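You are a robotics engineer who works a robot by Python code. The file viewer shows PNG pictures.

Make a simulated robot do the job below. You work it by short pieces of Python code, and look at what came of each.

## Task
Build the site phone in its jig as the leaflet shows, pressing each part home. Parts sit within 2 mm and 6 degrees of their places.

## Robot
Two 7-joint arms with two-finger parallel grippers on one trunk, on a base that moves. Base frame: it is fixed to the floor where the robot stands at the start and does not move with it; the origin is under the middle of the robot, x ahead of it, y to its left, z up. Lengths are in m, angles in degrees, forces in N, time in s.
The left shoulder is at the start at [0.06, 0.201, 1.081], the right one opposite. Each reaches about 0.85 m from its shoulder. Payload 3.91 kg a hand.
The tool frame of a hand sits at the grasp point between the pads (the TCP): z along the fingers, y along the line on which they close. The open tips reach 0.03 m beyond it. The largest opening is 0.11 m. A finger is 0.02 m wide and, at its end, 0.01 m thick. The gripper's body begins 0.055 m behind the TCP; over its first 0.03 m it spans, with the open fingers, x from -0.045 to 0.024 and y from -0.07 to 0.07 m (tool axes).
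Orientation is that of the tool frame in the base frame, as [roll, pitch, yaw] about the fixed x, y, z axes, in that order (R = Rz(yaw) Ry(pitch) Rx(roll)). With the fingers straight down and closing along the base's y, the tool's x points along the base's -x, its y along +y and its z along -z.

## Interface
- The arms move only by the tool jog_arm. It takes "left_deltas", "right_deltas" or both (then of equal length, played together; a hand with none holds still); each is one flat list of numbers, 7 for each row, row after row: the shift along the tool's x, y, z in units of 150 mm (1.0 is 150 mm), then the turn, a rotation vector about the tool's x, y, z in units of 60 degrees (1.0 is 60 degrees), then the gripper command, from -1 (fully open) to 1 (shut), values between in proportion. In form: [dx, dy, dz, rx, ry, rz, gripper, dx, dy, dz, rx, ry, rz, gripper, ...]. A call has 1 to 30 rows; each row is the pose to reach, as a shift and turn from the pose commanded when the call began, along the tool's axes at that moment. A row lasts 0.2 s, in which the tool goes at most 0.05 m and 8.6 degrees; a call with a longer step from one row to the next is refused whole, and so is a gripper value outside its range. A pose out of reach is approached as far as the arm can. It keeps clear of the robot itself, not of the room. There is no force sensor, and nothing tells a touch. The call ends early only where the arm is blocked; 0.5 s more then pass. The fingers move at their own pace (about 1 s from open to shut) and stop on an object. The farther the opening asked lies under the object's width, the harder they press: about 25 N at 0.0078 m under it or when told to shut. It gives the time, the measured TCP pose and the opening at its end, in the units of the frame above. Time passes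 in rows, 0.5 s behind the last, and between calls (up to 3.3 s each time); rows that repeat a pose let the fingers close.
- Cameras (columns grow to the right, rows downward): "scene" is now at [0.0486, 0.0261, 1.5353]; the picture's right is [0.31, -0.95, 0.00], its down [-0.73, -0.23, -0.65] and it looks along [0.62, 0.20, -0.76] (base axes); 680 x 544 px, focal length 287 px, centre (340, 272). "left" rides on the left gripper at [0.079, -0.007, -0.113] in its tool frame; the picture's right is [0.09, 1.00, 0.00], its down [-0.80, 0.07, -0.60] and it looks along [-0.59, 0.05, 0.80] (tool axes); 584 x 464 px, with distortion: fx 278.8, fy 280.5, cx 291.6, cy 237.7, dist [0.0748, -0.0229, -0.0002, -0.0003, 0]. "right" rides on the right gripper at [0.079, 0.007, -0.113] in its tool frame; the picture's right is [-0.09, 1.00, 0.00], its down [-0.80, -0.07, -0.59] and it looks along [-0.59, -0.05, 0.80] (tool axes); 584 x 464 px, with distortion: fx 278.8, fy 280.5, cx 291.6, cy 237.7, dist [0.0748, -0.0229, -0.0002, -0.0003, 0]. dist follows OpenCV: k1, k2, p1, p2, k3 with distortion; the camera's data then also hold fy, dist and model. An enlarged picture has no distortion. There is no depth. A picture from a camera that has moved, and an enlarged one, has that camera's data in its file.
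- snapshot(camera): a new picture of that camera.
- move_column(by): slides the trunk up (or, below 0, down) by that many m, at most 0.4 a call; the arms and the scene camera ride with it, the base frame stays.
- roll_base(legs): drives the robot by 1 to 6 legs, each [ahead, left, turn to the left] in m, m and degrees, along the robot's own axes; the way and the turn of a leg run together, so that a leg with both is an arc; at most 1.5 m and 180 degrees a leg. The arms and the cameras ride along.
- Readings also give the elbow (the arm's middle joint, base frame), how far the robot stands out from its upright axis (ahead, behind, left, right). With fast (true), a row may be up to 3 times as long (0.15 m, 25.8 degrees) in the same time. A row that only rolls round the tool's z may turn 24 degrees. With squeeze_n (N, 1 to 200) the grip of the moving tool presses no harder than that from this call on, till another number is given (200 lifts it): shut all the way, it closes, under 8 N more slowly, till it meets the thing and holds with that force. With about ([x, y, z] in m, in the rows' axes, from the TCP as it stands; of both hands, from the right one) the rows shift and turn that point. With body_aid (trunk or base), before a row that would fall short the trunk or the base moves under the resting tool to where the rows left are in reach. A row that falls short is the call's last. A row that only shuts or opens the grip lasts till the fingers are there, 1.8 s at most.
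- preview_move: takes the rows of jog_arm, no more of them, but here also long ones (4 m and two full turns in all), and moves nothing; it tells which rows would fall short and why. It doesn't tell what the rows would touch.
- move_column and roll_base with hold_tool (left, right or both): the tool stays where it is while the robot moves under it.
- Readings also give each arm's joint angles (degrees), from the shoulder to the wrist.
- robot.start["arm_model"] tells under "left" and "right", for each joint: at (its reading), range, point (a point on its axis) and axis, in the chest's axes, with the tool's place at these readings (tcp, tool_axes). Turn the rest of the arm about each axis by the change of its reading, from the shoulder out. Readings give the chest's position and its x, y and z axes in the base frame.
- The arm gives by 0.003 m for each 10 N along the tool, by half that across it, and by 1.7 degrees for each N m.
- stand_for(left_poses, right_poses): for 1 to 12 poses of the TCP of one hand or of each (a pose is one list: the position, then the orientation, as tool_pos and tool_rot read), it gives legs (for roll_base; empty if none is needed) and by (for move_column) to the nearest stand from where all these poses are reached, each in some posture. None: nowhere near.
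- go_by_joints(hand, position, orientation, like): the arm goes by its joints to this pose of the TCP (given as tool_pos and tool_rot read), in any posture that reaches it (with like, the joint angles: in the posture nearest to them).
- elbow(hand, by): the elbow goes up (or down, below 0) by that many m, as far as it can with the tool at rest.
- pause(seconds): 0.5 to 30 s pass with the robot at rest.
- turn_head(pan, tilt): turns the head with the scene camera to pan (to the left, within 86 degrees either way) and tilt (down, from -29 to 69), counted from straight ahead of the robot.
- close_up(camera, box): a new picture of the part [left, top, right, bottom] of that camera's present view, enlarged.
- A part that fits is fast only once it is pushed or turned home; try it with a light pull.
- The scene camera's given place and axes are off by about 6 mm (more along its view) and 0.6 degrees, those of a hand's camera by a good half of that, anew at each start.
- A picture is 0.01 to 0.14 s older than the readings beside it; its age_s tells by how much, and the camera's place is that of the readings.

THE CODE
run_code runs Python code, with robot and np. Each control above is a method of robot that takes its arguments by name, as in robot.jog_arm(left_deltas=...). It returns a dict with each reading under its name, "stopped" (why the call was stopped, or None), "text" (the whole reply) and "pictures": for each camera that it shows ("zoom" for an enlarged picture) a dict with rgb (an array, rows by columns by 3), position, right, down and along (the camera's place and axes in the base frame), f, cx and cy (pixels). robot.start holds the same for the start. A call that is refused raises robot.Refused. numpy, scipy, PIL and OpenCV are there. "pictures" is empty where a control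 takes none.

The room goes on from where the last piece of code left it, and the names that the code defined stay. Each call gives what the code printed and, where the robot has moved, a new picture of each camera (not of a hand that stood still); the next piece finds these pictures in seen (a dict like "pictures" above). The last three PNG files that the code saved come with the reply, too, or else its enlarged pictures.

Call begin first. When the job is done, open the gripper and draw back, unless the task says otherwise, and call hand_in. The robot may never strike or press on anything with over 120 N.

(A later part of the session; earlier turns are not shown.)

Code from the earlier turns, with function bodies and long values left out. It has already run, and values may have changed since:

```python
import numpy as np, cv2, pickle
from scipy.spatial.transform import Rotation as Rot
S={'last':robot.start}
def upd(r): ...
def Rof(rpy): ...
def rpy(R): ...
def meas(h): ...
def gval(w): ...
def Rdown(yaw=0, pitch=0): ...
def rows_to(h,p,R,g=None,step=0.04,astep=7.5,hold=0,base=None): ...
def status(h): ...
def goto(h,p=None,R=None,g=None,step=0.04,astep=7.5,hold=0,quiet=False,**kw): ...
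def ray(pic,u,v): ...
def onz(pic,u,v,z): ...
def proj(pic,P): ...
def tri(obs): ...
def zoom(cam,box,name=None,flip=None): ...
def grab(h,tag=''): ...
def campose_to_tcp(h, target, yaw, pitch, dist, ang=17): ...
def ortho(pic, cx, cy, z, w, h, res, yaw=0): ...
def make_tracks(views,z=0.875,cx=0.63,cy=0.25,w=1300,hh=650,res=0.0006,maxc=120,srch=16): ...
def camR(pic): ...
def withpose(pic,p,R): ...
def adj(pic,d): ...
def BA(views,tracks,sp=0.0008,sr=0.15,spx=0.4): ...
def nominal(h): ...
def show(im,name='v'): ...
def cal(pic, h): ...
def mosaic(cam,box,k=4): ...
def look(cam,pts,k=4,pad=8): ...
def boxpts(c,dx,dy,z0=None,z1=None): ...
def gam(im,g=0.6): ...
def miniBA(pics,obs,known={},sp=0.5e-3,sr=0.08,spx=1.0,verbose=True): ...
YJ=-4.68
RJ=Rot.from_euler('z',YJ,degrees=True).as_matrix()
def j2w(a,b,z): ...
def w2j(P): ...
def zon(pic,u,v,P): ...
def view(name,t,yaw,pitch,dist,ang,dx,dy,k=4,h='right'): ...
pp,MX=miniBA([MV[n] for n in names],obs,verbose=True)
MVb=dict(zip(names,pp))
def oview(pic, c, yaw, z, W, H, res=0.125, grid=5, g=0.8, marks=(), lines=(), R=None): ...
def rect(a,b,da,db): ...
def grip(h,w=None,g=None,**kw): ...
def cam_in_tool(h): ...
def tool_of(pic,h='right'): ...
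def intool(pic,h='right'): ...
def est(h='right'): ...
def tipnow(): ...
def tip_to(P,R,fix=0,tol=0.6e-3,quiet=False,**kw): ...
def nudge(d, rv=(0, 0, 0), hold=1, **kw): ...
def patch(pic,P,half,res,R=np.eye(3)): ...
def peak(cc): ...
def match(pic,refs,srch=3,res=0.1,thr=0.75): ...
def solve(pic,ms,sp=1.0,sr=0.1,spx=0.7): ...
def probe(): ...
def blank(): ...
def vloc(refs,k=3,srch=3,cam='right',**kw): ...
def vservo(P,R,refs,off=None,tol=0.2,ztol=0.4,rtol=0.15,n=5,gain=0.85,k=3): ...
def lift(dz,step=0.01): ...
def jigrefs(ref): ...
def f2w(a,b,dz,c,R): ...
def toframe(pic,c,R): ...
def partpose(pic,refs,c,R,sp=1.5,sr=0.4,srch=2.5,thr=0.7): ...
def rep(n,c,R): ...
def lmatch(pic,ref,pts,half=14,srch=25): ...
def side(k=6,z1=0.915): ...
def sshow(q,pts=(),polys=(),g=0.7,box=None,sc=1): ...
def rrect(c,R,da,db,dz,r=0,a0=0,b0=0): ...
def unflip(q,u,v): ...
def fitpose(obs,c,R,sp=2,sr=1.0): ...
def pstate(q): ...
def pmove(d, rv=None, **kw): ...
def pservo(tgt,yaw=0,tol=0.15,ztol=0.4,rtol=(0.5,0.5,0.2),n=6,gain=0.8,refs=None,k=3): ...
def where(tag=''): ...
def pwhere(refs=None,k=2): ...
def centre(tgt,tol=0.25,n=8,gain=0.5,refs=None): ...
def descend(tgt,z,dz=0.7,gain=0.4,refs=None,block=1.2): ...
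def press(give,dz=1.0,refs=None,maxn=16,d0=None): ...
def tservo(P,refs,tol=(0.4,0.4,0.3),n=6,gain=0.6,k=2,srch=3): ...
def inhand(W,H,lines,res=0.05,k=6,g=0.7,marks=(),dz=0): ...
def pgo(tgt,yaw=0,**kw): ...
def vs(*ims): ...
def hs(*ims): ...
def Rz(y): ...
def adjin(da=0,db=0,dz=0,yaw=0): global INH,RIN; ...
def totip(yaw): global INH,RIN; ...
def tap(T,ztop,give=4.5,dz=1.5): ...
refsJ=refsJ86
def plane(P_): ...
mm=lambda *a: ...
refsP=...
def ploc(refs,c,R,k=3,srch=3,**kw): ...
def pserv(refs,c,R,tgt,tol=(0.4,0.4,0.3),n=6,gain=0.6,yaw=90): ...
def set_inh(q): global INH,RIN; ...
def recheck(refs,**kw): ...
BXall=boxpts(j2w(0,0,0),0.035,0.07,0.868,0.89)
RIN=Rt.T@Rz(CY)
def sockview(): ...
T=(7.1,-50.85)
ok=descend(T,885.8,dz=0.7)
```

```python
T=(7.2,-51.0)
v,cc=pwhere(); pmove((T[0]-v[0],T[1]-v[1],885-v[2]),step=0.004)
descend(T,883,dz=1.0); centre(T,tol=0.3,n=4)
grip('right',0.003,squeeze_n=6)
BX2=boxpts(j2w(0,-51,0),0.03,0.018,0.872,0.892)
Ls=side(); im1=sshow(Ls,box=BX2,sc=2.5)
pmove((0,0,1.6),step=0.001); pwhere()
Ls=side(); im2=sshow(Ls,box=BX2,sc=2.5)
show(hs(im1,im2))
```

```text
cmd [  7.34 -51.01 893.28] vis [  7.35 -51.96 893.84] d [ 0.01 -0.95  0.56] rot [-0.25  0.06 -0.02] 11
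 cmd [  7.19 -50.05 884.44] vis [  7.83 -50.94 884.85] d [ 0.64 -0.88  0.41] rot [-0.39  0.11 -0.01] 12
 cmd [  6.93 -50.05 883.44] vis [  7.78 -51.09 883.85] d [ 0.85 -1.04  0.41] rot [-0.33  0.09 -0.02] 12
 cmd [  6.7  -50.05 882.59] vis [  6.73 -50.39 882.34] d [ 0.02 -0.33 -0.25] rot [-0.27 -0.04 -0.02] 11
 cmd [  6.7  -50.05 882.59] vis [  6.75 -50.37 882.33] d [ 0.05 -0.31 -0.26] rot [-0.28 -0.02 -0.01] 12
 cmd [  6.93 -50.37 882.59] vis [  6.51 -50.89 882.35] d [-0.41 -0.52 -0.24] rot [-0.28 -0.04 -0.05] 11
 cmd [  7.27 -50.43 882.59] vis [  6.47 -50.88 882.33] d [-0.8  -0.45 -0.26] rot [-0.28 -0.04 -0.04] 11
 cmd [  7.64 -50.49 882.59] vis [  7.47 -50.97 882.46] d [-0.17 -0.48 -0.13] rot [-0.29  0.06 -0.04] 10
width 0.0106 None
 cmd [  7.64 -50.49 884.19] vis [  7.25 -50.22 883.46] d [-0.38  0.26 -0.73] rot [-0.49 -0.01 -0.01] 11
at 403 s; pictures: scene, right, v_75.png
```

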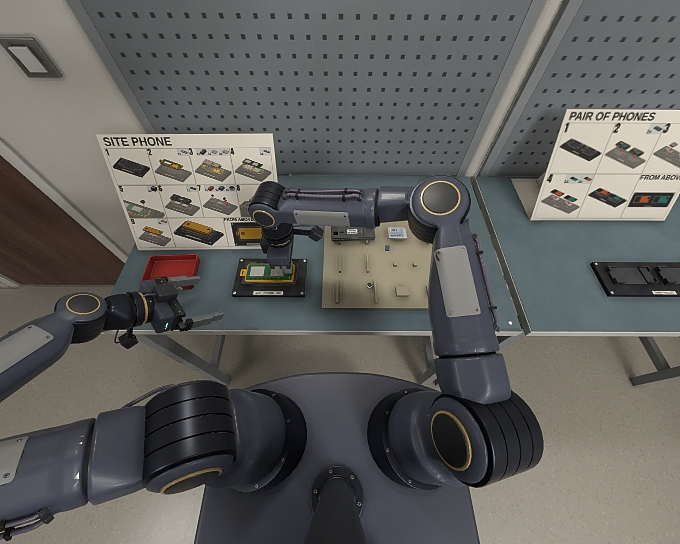

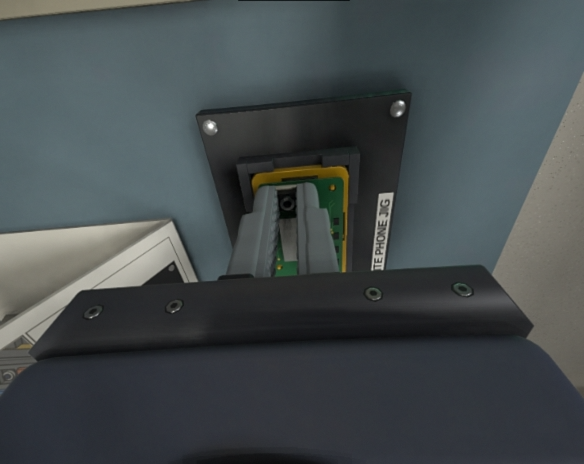

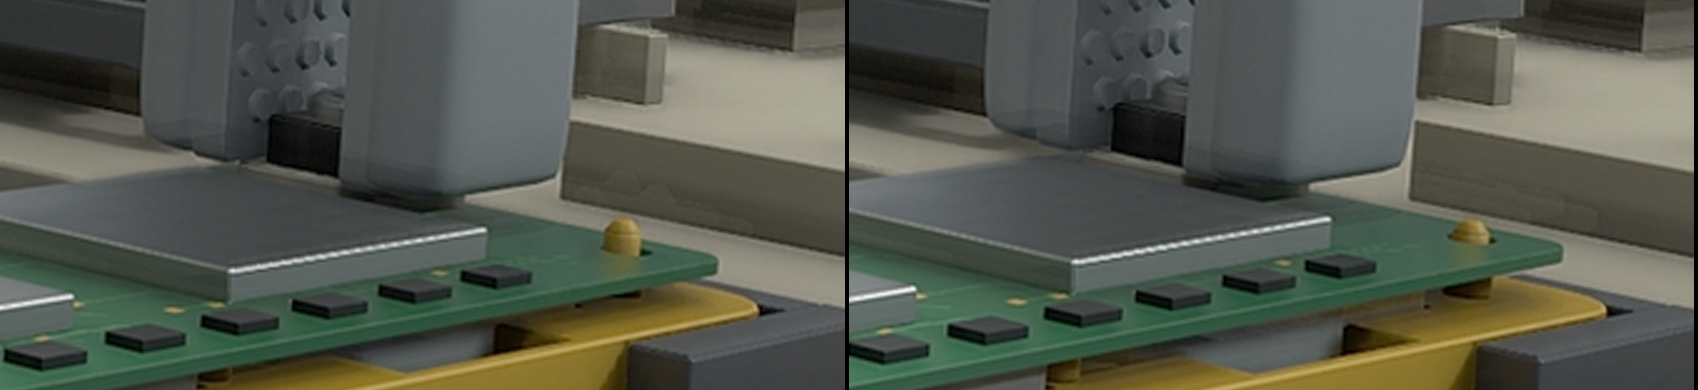

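```python
pmove((0,-0.3,-1.8),step=0.001); pwhere()
grip('right',0.018,squeeze_n=25)
pmove((0,0,12),step=0.004)
grip('right',g=1.0)
v,cc=tap((0,-12),882,give=9,dz=1.5)
pmove((0,0,12),step=0.004); pmove((0,0,8),step=0.004)
grip('right',0.018)
v,cc=pwhere(); pmove((T[0]-v[0],T[1]-v[1],0),step=0.01)
v,cc=pwhere(); pmove((T[0]-v[0],T[1]-v[1],885.5-v[2]),step=0.004)
descend(T,883.3,dz=1.0); centre(T,tol=0.4,n=4)
grip('right',0.003,squeeze_n=6)
Ls=side(); im1=sshow(Ls,box=BX2,sc=2.5)
pmove((0,0,1.5),step=0.001); pwhere()
Ls=side(); im2=sshow(Ls,box=BX2,sc=2.5)
show(hs(im1,im2))
```

```text
cmd [  7.64 -50.79 882.39] vis [  7.27 -51.28 882.67] d [-0.36 -0.49  0.28] rot [-0.34 -0.02  0.01] 11
width 0.0177 None
width 0.0 None
 cmd [  7.64 -50.79 894.39] vis [  7.66 -51.43 894.68] d [ 0.02 -0.65  0.29] rot [-0.32  0.17 -0.01] 12
 cmd [ -0.02 -11.35 883.71] vis [  0.12 -11.91 884.28] d [ 0.14 -0.56  0.57] rot [-0.45  0.07 -0.04] 11
 cmd [ -0.02 -11.35 882.21] vis [  0.04 -12.17 883.33] d [ 0.06 -0.82  1.12] rot [-0.4  -0.05 -0.02] 10
 cmd [ -0.02 -11.35 880.71] vis [ -0.03 -12.29 882.12] d [-0.01 -0.93  1.42] rot [-0.45  0.05 -0.03] 10
 cmd [ -0.02 -11.35 879.21] vis [ -0.04 -12.28 882.02] d [-0.02 -0.92  2.82] rot [-0.39 -0.   -0.04] 10
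 cmd [ -0.02 -11.35 877.71] vis [ -0.02 -12.28 882.  ] d [-0.   -0.93  4.29] rot [-0.38 -0.01 -0.04] 10
 cmd [ -0.02 -11.35 876.21] vis [ -0.03 -12.27 881.94] d [-0.01 -0.91  5.74] rot [-0.39 -0.03 -0.04] 10
 cmd [ -0.02 -11.35 874.71] vis [ -0.03 -12.26 881.93] d [-0.01 -0.91  7.23] rot [-0.38 -0.05 -0.04] 10
 cmd [ -0.02 -11.35 873.21] vis [  0.   -12.28 881.83] d [ 0.02 -0.93  8.62] rot [-0.27 -0.05 -0.04] 11
 cmd [ -0.02 -11.35 871.71] vis [  0.01 -12.27 881.78] d [ 0.03 -0.92 10.07] rot [-0.28 -0.08 -0.05] 11
width 0.018 None
 cmd [ -0.02 -11.35 891.71] vis [ -0.54 -11.62 892.49] d [-0.51 -0.26  0.78] rot [-0.55 -0.1  -0.03] 12
 cmd [  7.71 -50.74 891.71] vis [  7.2  -51.56 891.98] d [-0.51 -0.82  0.28] rot [-0.51 -0.04 -0.04] 12
 cmd [  7.71 -50.18 885.22] vis [  8.3  -50.89 885.82] d [ 0.59 -0.72  0.59] rot [-0.61 -0.01 -0.06] 12
 cmd [  7.27 -50.18 884.22] vis [  7.63 -50.77 885.52] d [ 0.36 -0.59  1.29] rot [-0.53 -0.06 -0.01] 12
 cmd [  7.1  -50.27 883.22] vis [  7.12 -50.93 884.76] d [ 0.02 -0.66  1.54] rot [-0.61 -0.06 -0.04] 11
 cmd [  7.1  -50.27 882.22] vis [  6.94 -51.22 883.28] d [-0.16 -0.95  1.06] rot [-0.54  0.01 -0.02] 11
 cmd [  7.1  -50.27 882.22] vis [  6.94 -51.23 883.28] d [-0.16 -0.96  1.05] rot [-0.54  0.01 -0.02] 11
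width 0.0107 None
 cmd [  7.1  -50.27 883.72] vis [  7.48 -51.43 883.8 ] d [ 0.38 -1.16  0.08] rot [-0.4   0.15 -0.02] 11
at 424 s; pictures: scene, v_76.png
```

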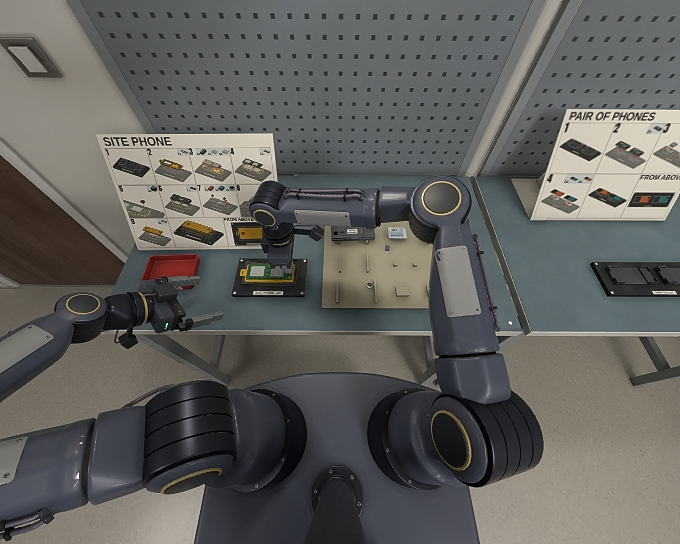

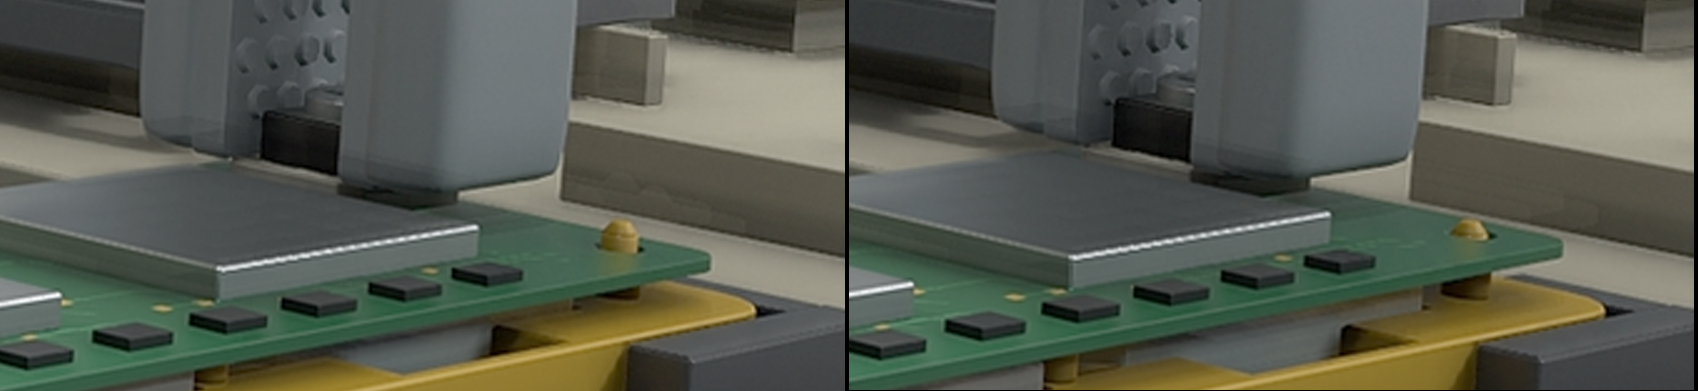

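```python
pmove((0.3,0.3,-1.0),step=0.001); pwhere()
pmove((0,0,-1.5),step=0.001); pwhere()
pmove((0,0,0.8),step=0.001); pwhere()
grip('right',0.018,squeeze_n=25)
pmove((0,0,12),step=0.004)
grip('right',0.07)
pgo((0,0,925),hold=2,step=0.02)
q=vloc(refsJ,4); qP=q
cP,RPj=partpose(q,refsP,j2w(0,0,878.9),RJ,sp=(1,1,0.3),sr=(0.05,0.05,0.7)); rep('pcb',cP,RPj)
show(oview(q,j2w(0,0,0),YJ,0.8754,170,80,g=0.7,lines=[rect(0,0,56,128)]))
Ls=side(); show(sshow(Ls,[],[],box=BXall,sc=1.6))
```

```text
cmd [  7.4  -49.97 882.72] vis [  7.49 -51.41 883.76] d [ 0.09 -1.43  1.03] rot [-0.41  0.15 -0.02] 11
 cmd [  7.4  -49.97 881.22] vis [  7.24 -50.63 882.18] d [-0.16 -0.66  0.95] rot [-0.36  0.01 -0.02] 11
 cmd [  7.4  -49.97 882.02] vis [  7.13 -50.84 882.3 ] d [-0.27 -0.87  0.27] rot [-0.36  0.07 -0.03] 11
width 0.0174 None
width 0.0695 None
  part: n 13 res [0.3 0.5 0.4 0.3 0.4 0.5 0.5 0.6 0.9 0.3 0.2 0.2 0.5] shift [-0.56  0.23 -0.42] turn [-0.01  0.   -0.28]
pcb [ -0.56   0.23 878.48] rot [-0.01  0.   -0.28]
at 432 s; pictures: scene, right, v_77.png, v_78.png
```

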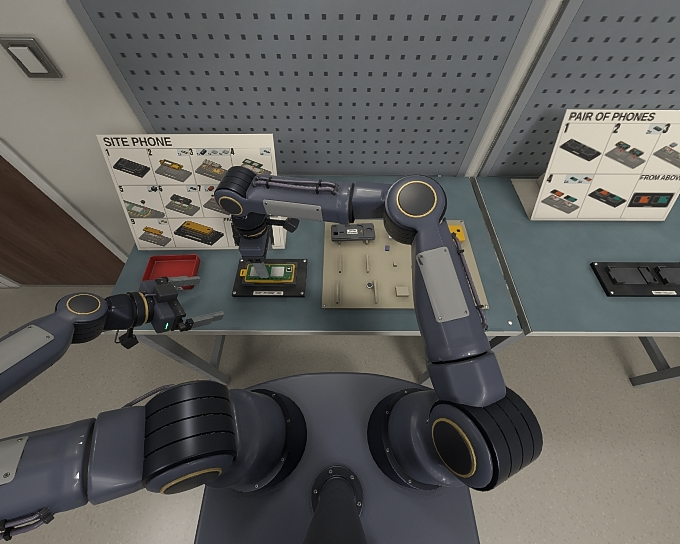

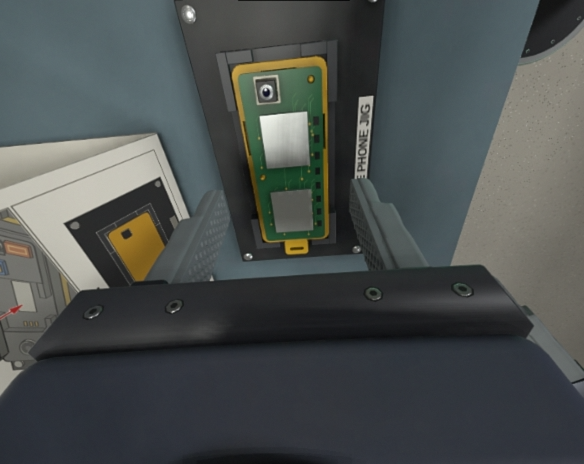

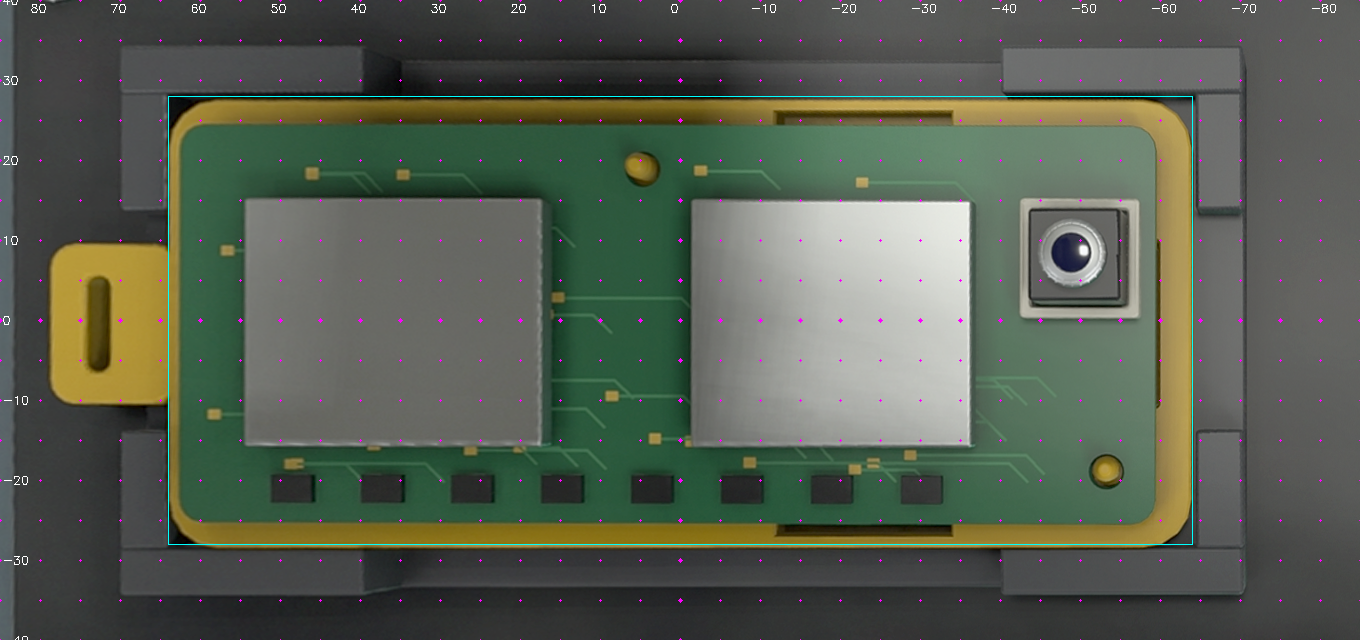

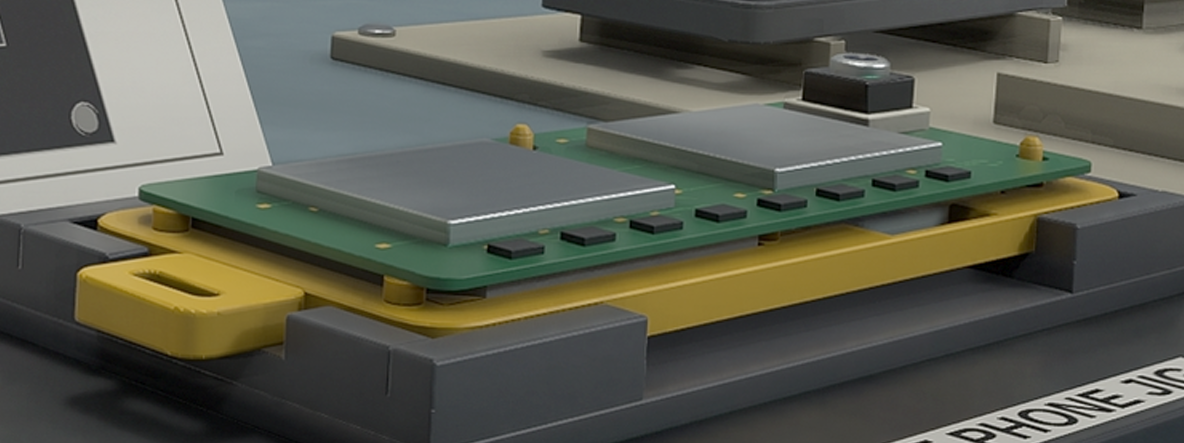

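```python
lift(0.03,0.02); grip('right',0.085)
MC0=np.array([0.742,0.232,0.876])
tip_to([0.66,0.28,0.96],Rdown(40),quiet=True)
P,R=campose_to_tcp('right',MC0,-3,-35,0.23,28); print(P)
r=goto('right',P+[0,0,0.03],R,quiet=True)
r=goto('right',P,R,hold=2,step=0.02)
Ma=look('right',boxpts(MC0,0.035,0.075,0.858,0.885),5); show(gam(Ma['rgb'],0.6))
r=goto('right',P+[0,0,0.04],R,quiet=True)
tip_to([MC0[0],MC0[1],0.95],Rdown(-91),quiet=True)
tip_to([MC0[0],MC0[1],0.925],Rdown(-91),hold=2)
Mb=look('right',boxpts(MC0,0.06,0.085),4); show(gam(Mb['rgb'],0.6))
print(S['last']['right_joint angles'])
```

```text
width 0.0854 None
[0.6663 0.229  0.9332]
right pos [0.6652 0.2273 0.9331] rot [-180.0, 34.9, 177.0] w 0.0854 err mm [-1.1326 -1.656  -0.0662] stop None
 tip [741.2 233.6 926. ] err [ 0.8 -1.6 -1. ] rot err [ 0.08 -0.02 -0.07]
[2.2, 65.0, 46.1, 63.5, -59.8, 82.0, 132.3]
at 443 s; pictures: scene, right, v_79.png, v_80.png
```

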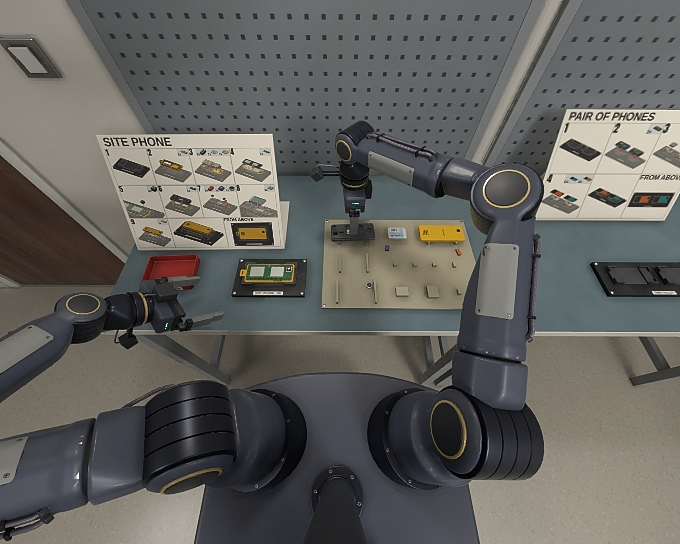

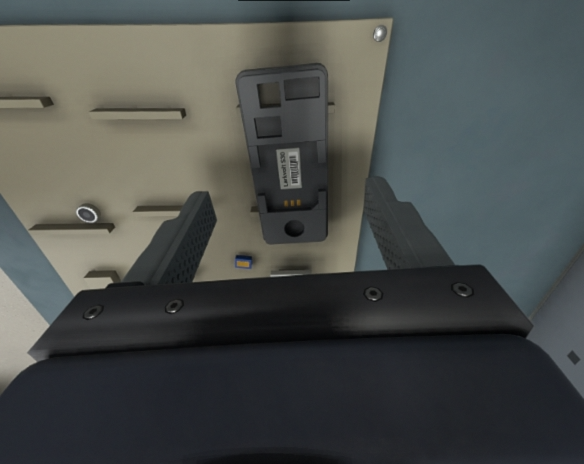

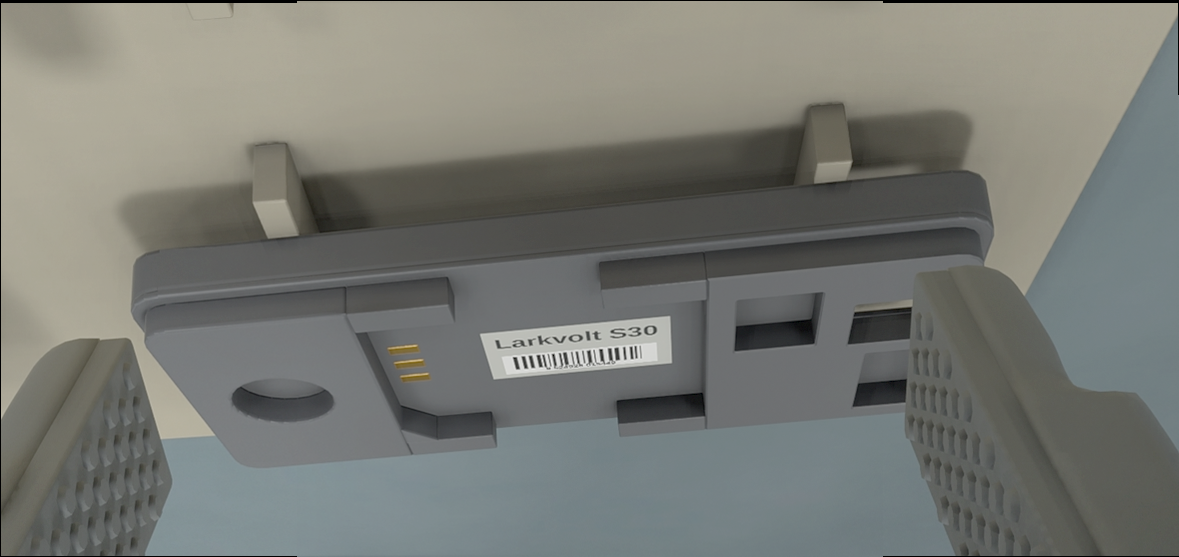

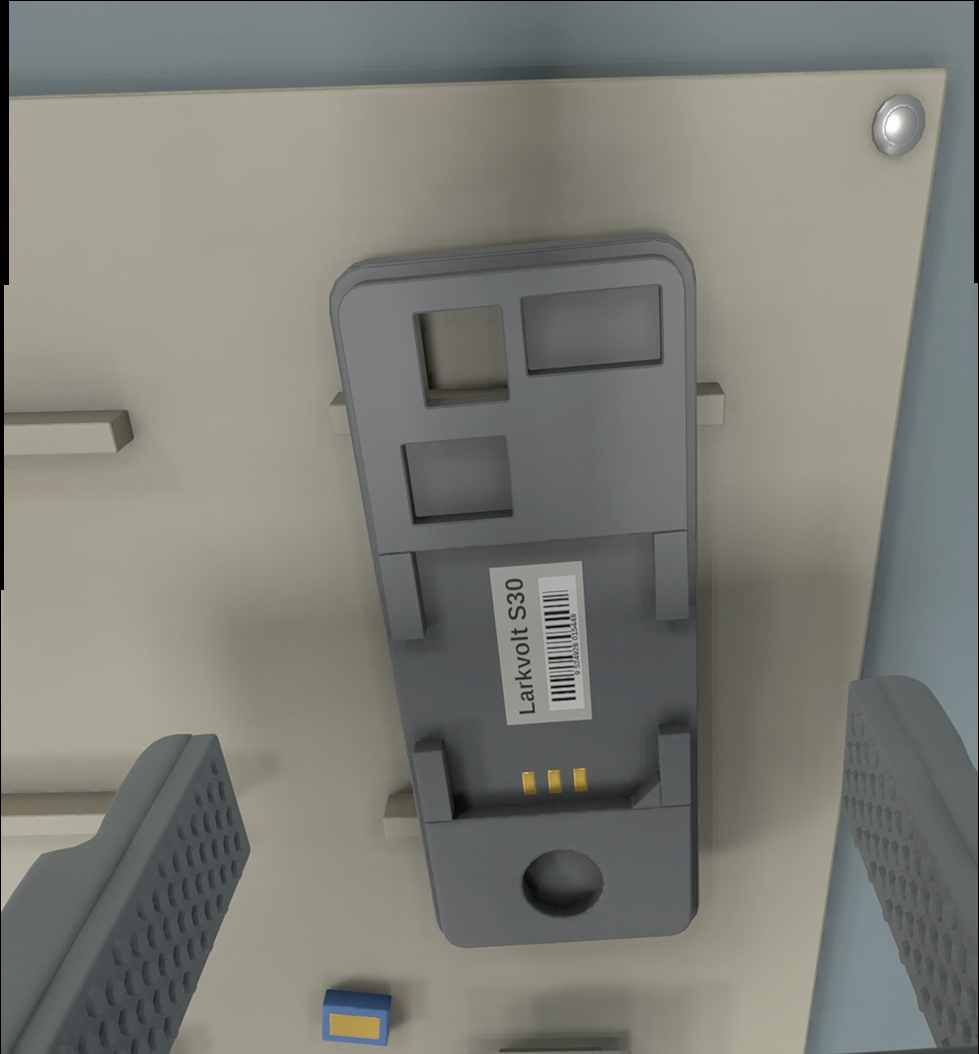

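```python
obs=dict(lRN={0:(480,333),1:(507,725),2:(891,748),3:(970,880)},lLN={0:(670,316),1:(490,568),2:(1013,733),3:(1071,872)},lLF={0:(672,362),1:(582,561),2:(1017,790),3:(1071,895)},lRF={0:(494,379),1:(592,719),2:(899,804),3:(975,903)},
bRN={0:(736,299),1:(412,525),2:(1053,691)},bLN={0:(825,292),1:(401,443),2:(1109,685)},bLF={0:(816,344),1:(507,435),2:(1109,748)},bRF={0:(734,351),1:(513,517),2:(1056,755)},
cRN={0:(855,305),1:(426,407),2:(1131,701)},cRF={0:(848,343),1:(510,400),2:(1131,750)},cLN={1:(413,313),2:(1188,695)},cLF={1:(502,305),2:(1185,745)},
oRN={0:(864,354),1:(527,376),2:(1145,761)},oRF={0:(852,406),1:(662,364),2:(1143,832)},oLN={1:(521,297),2:(1188,756)},oLF={1:(661,284),2:(1183,826)},
rnd={0:(282,400),1:(563,883),2:(761,801)},con={0:(409,364),1:(554,782),2:(844,782)},
BLN={1:(331,1013)},BLF={1:(380,1016)},BRF={1:(378,1039)},BRN={1:(328,1036)},scr={1:(898,125),2:(1220,892),3:(1233,896)})
(Mab,Mbb,_,_),QX=miniBA([Ma,Mb,MVb['Ltop'],MVb['Lfront']],obs,known={k:MX[k] for k in('BRN','BLN','BLF','BRF')},sp=[.6e-3,.6e-3]+[.1e-3]*2,sr=[.08,.08]+[.02]*2,verbose=False)
top=[k for k in QX if k[0] in 'bco' and k!='con']+['rnd']
c1,n1,e1=plane([QX[k] for k in top]); print(c1,n1,e1)
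d=QX['lLN']+QX['lLF']-QX['lRN']-QX['lRF']; d2=(QX['cLN']-QX['rnd']); MY=np.degrees(np.arctan2(-d[0],d[1])); print(MY)
lc=np.mean([QX[k] for k in('lRN','lLN','lLF','lRF')],0); print(lc)
RM=Rz(MY+180); OM=np.r_[lc[:2],c1[2]]
for k in QX: print(k,np.round(RM.T@(QX[k]-OM)*1e3,1))
show(vs(*[oview(q_,OM,MY+180,OM[2],150,66,res=0.11,lines=[rect(0,0,52,124)]) for q_ in(Mbb,MVb['Ltop'])]))
```

```text
[0.7411 0.2665 0.8785] [ 0.0201 -0.0049  0.9998] [-0.2662 -0.1862 -0.168  -0.0515 -0.0932 -0.2649  0.313   0.1205  0.3974  0.2651  0.4032 -0.606   0.1368]
-1.7061311557659953
[0.7424 0.2298 0.8739]
BRN [ 60.4 100.9 -16.7]
BLN [ 59.  94. -17.]
BLF [ 47.6  96.4 -16. ]
BRF [ 49.  103.1 -16. ]
lRN [ 8.  15.  -4.7]
lLN [  8.  -15.   -4.5]
lLF [ -8.  -15.   -4.6]
lRF [-8.  15.  -4.6]
bRN [ 19.8 -24.6   0. ]
bLN [ 19.6 -37.5   0.2]
bLF [  2.7 -37.5  -0.2]
bRF [  2.9 -24.7  -0.1]
cRN [ 14.8 -42.4   0.2]
cRF [  1.7 -42.6  -0.3]
cLN [ 14.8 -55.7   0.6]
cLF [  1.5 -55.6   0.2]
oRN [ -1.3 -45.7   0.4]
oRF [-22.  -45.8  -0.2]
oLN [ -1.4 -56.5   0.4]
oLF [-22.2 -56.4  -1. ]
rnd [-0.1 49.1 -0.3]
con [ 0.1 27.9 -4.6]
scr [-60.2 -72.5 -22.1]
at 443 s; pictures: v_81.png
```

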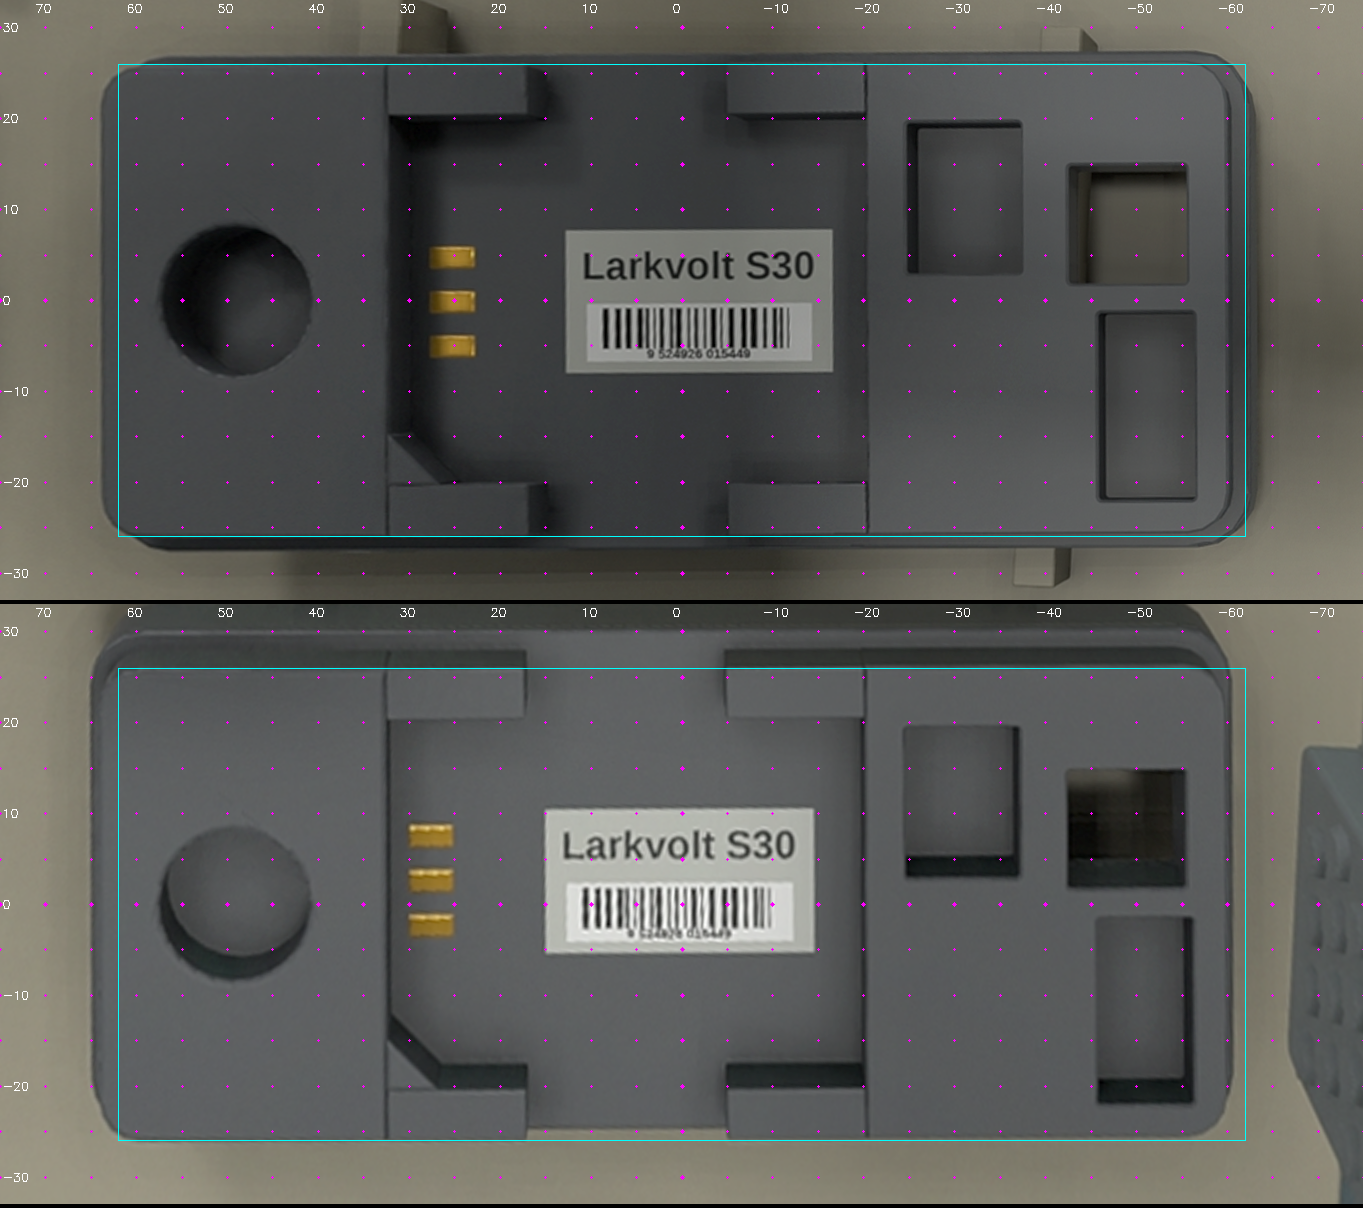

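```python
OM2=OM+RM@mm(0.15,2.0,0)
MbP=toframe(Mbb,OM2,RM)
fM={k:RM.T@(QX[k]-OM2) for k in QX}
for k in top: fM[k][2]=0
for k in('lRN','lLN','lLF','lRF'): fM[k][2]=-4.6e-3
refsM=[(MbP,fM[k],2.5) for k in('lRN','lLN','lLF','lRF','bRN','bLN','bLF','bRF','oRN','oRF','oLN','oLF','cLN','cLF')]+[(MbP,mm(a,b,-4.6),4) for a,b in[(3.5,-10),(3.5,6),(-3,-8),(-3,4)]]+[(MbP,fM['con'],6.5)]
grip('right',0.070)
Rg=RM@Rdown(90)
tip_to(OM2+mm(0,0,6),Rg,step=0.015,hold=2)
q=pserv(refsM,OM2,RM,(0,0,4),tol=(0.6,0.8,1.5))
q=pserv(refsM,OM2,RM,(0,0,-10.3),tol=(0.5,0.8,0.5))
r=grip('right',0.047,squeeze_n=25)
q=pserv(refsM,OM2,RM,(0,0,-10.3),n=0); set_inh(q)
lift(0.008,0.003); lift(0.05,0.015)
q=recheck(refsM)
show(gam(q['rgb'],0.6))
```

```text
width 0.0695 None
 tip [741.  226.8 884.9] err [ 1.2  1.1 -0.4] rot err [-0.19 -0.21  0.3 ]
 tip in part [ 0.63 -0.29  6.38] rot [-0.38 -0.1  -0.11] n 19 0.22
 tip in part [-0.2  -0.32  4.64] rot [-0.61 -0.02 -0.21] n 19 0.2
 tip in part [-0.2  -0.32  4.64] rot [-0.61 -0.02 -0.21] n 19 0.21
 tip in part [ 1.34 -0.65 -9.42] rot [-0.65 -0.21 -0.19] n 19 0.36
 tip in part [-0.33 -0.07 -9.75] rot [-0.67 -0.1  -0.23] n 18 0.34
 tip in part [-0.22 -0.14 -9.75] rot [-0.7  -0.1  -0.23] n 18 0.31
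 tip in part [ -0.13   0.05 -10.57] rot [-0.6  -0.16 -0.23] n 18 0.32
width 0.0555 None
 tip in part [ -0.06   0.17 -10.41] rot [-0.56 -0.24 -0.2 ] n 18 0.3
 in-hand change [-0.02  0.05 -0.05] [ 0.06 -0.09 -0.  ] n 17 0.46
at 452 s; pictures: scene, right, v_82.png
```

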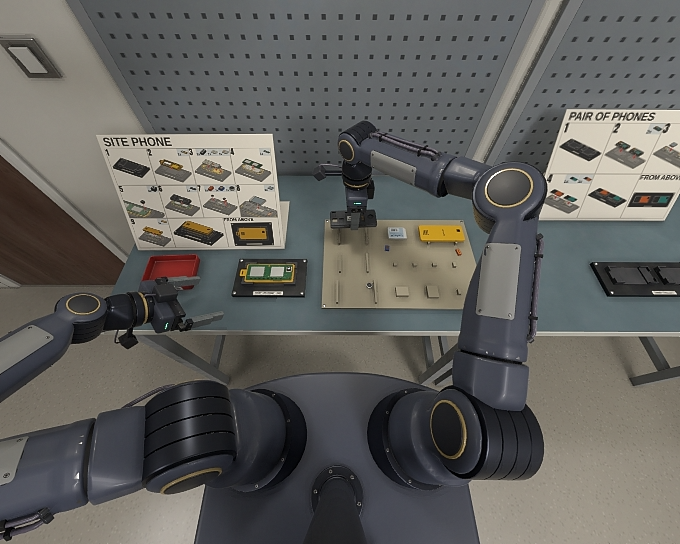

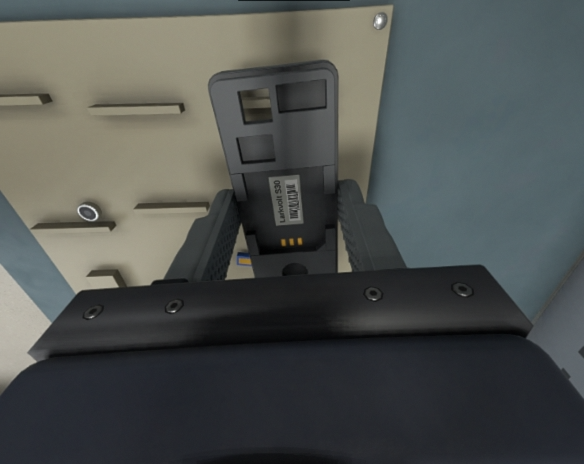

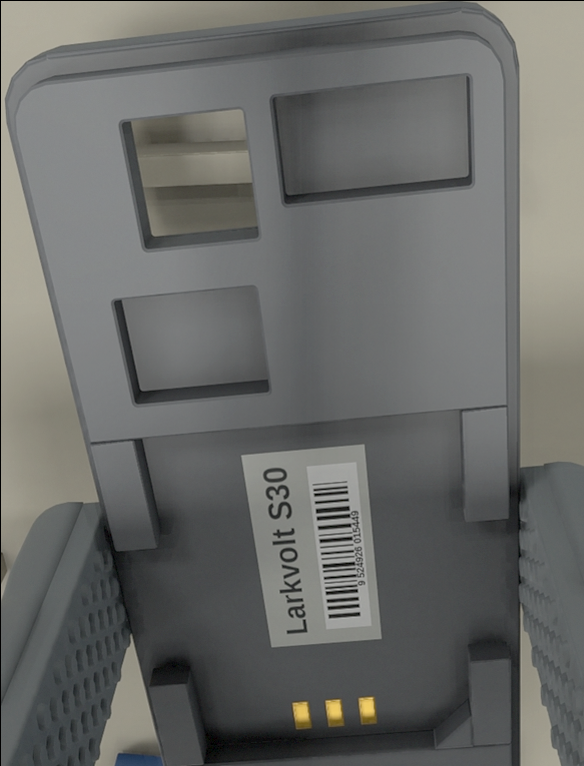

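```python
pgo((20,-220,945),yaw=-150)
pgo((10,-220,945),yaw=-75)
pgo((0,-200,945),yaw=0)
pgo((0,0,930))
pgo((-0.4,0.1,904),hold=2,step=0.01)
q=recheck(refsM)
v,cc=pwhere(k=3); c,R=pstate(S['q'])
BXall=boxpts(j2w(0,0,0),0.035,0.07,0.868,0.91)
Ls=side(); show(sshow(Ls,[],[rrect(c,R,52,124,0,5),rrect(c,R,56,128,-12.5,6.5),rrect(j2w(-0.4,0.05,875.4),RJ,56,128,0,6.5)],box=BXall,sc=1.6))
```

```text
in-hand change [ 0.02  0.13 -0.23] [ 0.29 -0.16 -0.08] n 13 0.5
 cmd [ -0.38   0.23 903.77] vis [  0.08  -1.68 903.74] d [ 0.46 -1.9  -0.03] rot [ 0.24 -0.26 -0.23] 10
at 461 s; pictures: scene, right, v_83.png
```

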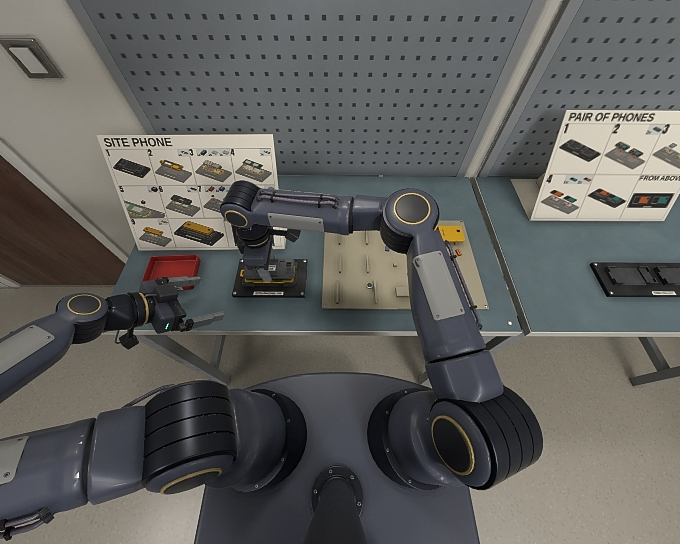

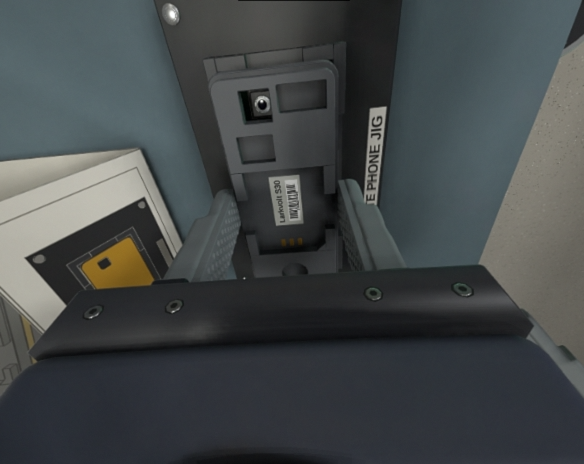

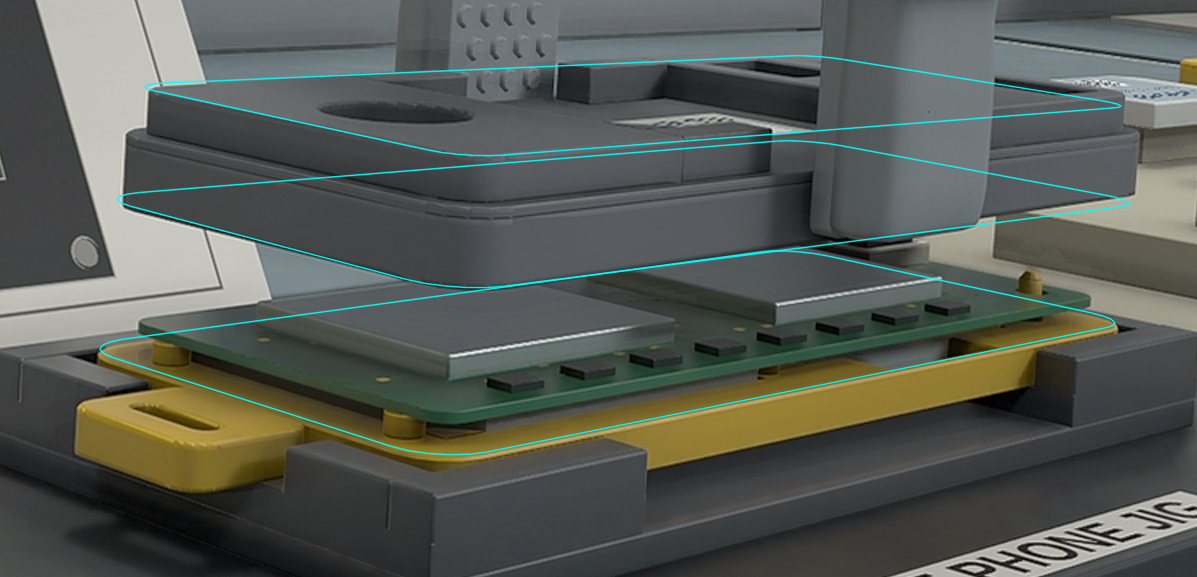

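```python
RIN=RIN@Rot.from_rotvec([np.radians(-0.5),0,0]).as_matrix(); adjin(0,-0.3,0.5)
pmove((-0.4,2.0,-6),(0.25,0.2,0.25),step=0.003)
v,cc=pwhere(k=3)
def midview(zb=-12.5):
    q=vloc(refsJ,4); c,R=pstate(q); print(np.round(q['res'],1),[np.round(w2j(m[0])).tolist() for m in q['ms']])
    im1=oview(q,j2w(0,-50,0),YJ,0.8744,50,80,res=0.1,g=0.55,lines=[rect(0,50,68.6,140),rect(0,50,57,129.2)])
    im2=oview(q,f2w(0,-50,-4.6,c,R),0,f2w(0,-50,-4.6,c,R)[2],50,80,res=0.1,g=0.55,R=R,lines=[rect(0,50,56,128)])
    show(hs(im1,im2))
    Ls=side(); show(sshow(Ls,[],[rrect(c,R,56,128,zb,6.5)],box=BXall,sc=1.6))
midview()
```

```text
cmd [ -0.78   1.93 898.27] vis [ -1.62   0.08 898.94] d [-0.83 -1.85  0.67] rot [ 0.17 -0.16  0.3 ] 10
[0.4 0.2 0.1 0.4 0.2 0.4 0.6 0.7 0.3 0.3 0.1] [[-55.0, -36.0, 862.0], [-55.0, -23.0, 862.0], [-55.0, -7.0, 862.0], [-55.0, 8.0, 862.0], [34.0, -70.0, 874.0], [-34.0, -70.0, 874.0], [14.0, -65.0, 874.0], [14.0, -70.0, 874.0], [-14.0, -70.0, 874.0], [-29.0, -70.0, 874.0], [29.0, -70.0, 874.0]]
at 462 s; pictures: scene, right, v_84.png, v_85.png
```

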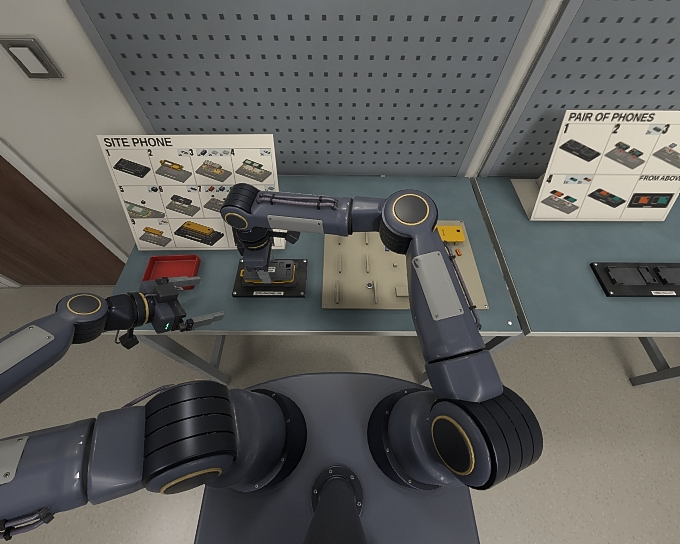

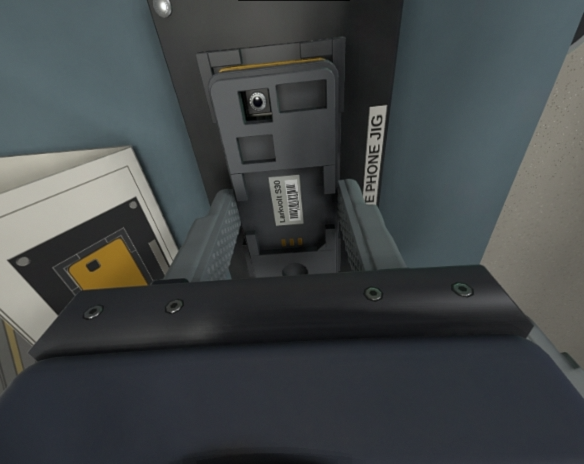

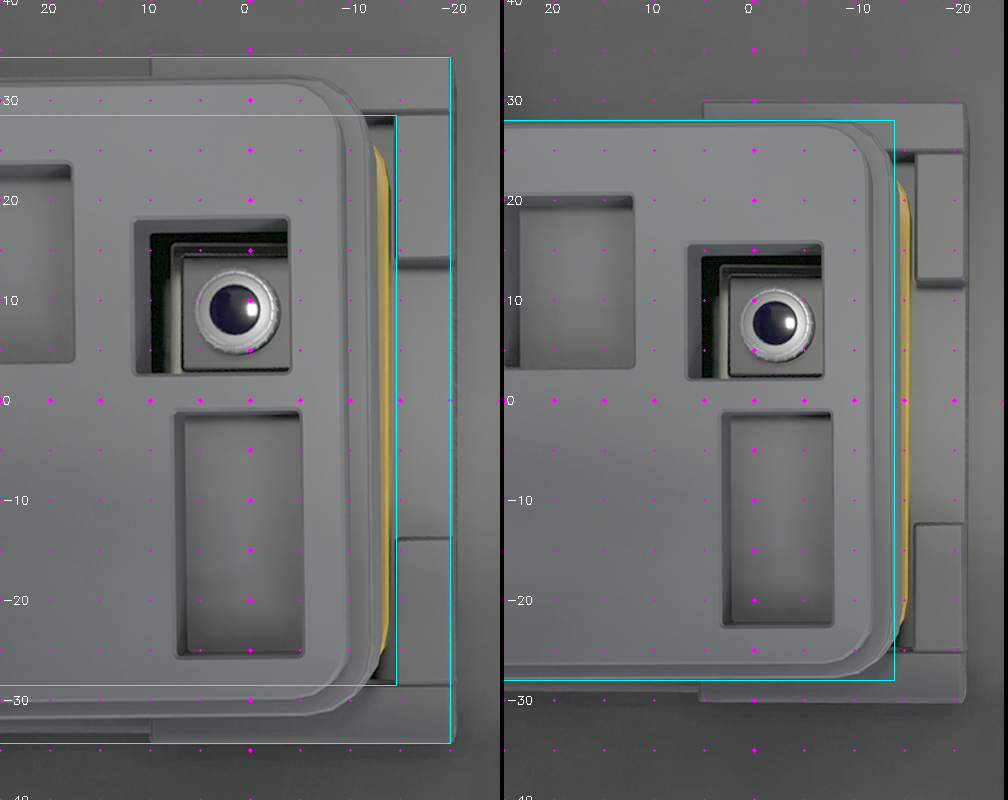

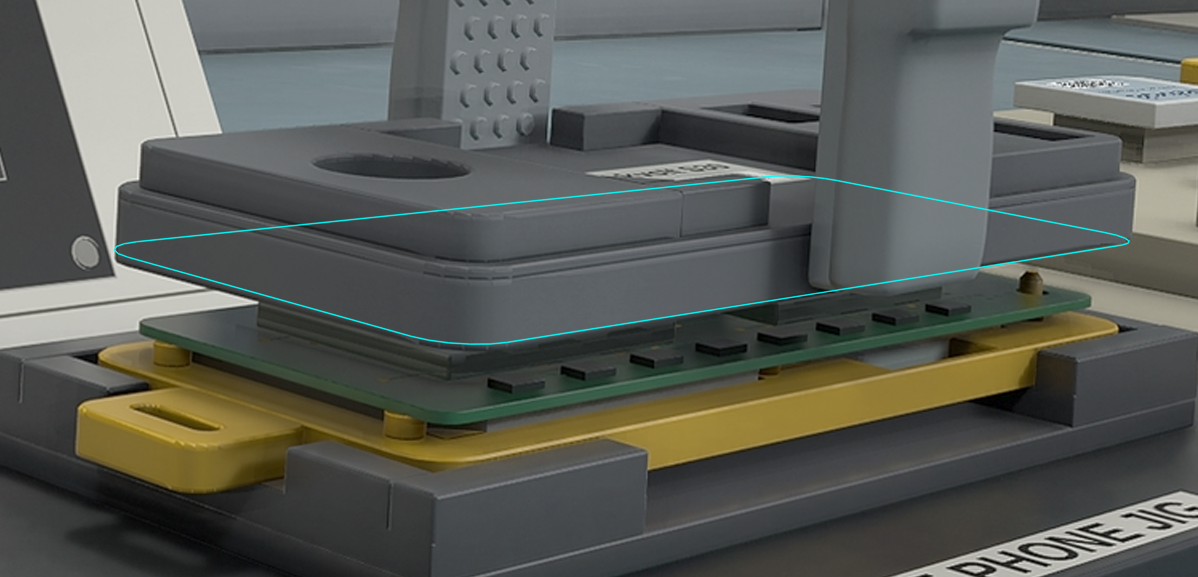

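```python
adjin(0,0.12,0)
T=(-0.4,0.1)
pmove((1.1,0,-3),(0,0.1,-0.25),step=0.003)
descend(T,893,dz=1.2)
centre(T,tol=0.3,n=6)
ok=descend(T,889,dz=0.8)
c,R=pstate(S['q'])
BXall=boxpts(j2w(0,0,0),0.035,0.07,0.868,0.90)
Ls=side(); show(sshow(Ls,[],[],box=BXall,sc=1.6))
```

```text
cmd [  0.32   2.05 895.27] vis [  0.35   0.66 895.65] d [ 0.04 -1.38  0.38] rot [ 0.16  0.   -0.3 ] 10
 cmd [  0.01   1.82 894.07] vis [  0.45   0.95 895.03] d [ 0.44 -0.87  0.96] rot [ 0.22 -0.05 -0.3 ] 10
 cmd [ -0.33   1.48 892.87] vis [ -0.91   0.48 893.02] d [-0.58 -0.99  0.15] rot [ 0.17 -0.01 -0.26] 10
 cmd [ -0.33   1.48 892.87] vis [ -0.91   0.49 893.02] d [-0.58 -0.99  0.15] rot [ 0.17 -0.01 -0.26] 10
 cmd [ -0.07   1.29 892.87] vis [  0.34  -0.16 892.53] d [ 0.41 -1.45 -0.34] rot [ 0.13  0.07 -0.31] 11
 cmd [ -0.44   1.42 892.87] vis [ -0.8    0.59 893.51] d [-0.36 -0.83  0.64] rot [ 0.2   0.01 -0.29] 10
 cmd [ -0.24   1.17 892.87] vis [ -0.37   0.01 894.08] d [-0.13 -1.16  1.21] rot [ 0.18 -0.   -0.33] 10
 cmd [ -0.24   1.17 892.87] vis [ -0.37   0.01 894.08] d [-0.13 -1.16  1.2 ] rot [ 0.18 -0.   -0.33] 10
 cmd [ -0.24   1.17 892.07] vis [ -0.59   0.07 892.82] d [-0.35 -1.1   0.75] rot [ 0.15  0.04 -0.31] 11
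 cmd [ -0.24   1.17 891.27] vis [  0.24  -1.04 892.26] d [ 0.48 -2.21  0.99] rot [ 0.09 -0.02 -0.33] 10
 cmd [ -0.49   1.63 890.47] vis [ -0.38  -0.07 891.98] d [ 0.12 -1.7   1.51] rot [ 0.19 -0.04 -0.33] 10
 cmd [ -0.49   1.63 889.67] vis [ -0.46   0.41 891.54] d [ 0.04 -1.22  1.87] rot [ 0.2  -0.06 -0.32] 10
 cmd [ -0.49   1.5  888.87] vis [ -0.52   0.38 890.67] d [-0.02 -1.12  1.8 ] rot [ 0.24 -0.03 -0.3 ] 10
 cmd [ -0.49   1.39 888.07] vis [ -0.59   0.37 889.3 ] d [-0.09 -1.02  1.23] rot [ 0.14 -0.   -0.29] 11
 cmd [ -0.49   1.28 887.77] vis [ -0.76  -0.1  889.23] d [-0.27 -1.38  1.46] rot [ 0.17  0.   -0.27] 11
at 470 s; pictures: scene, right, v_86.png
```

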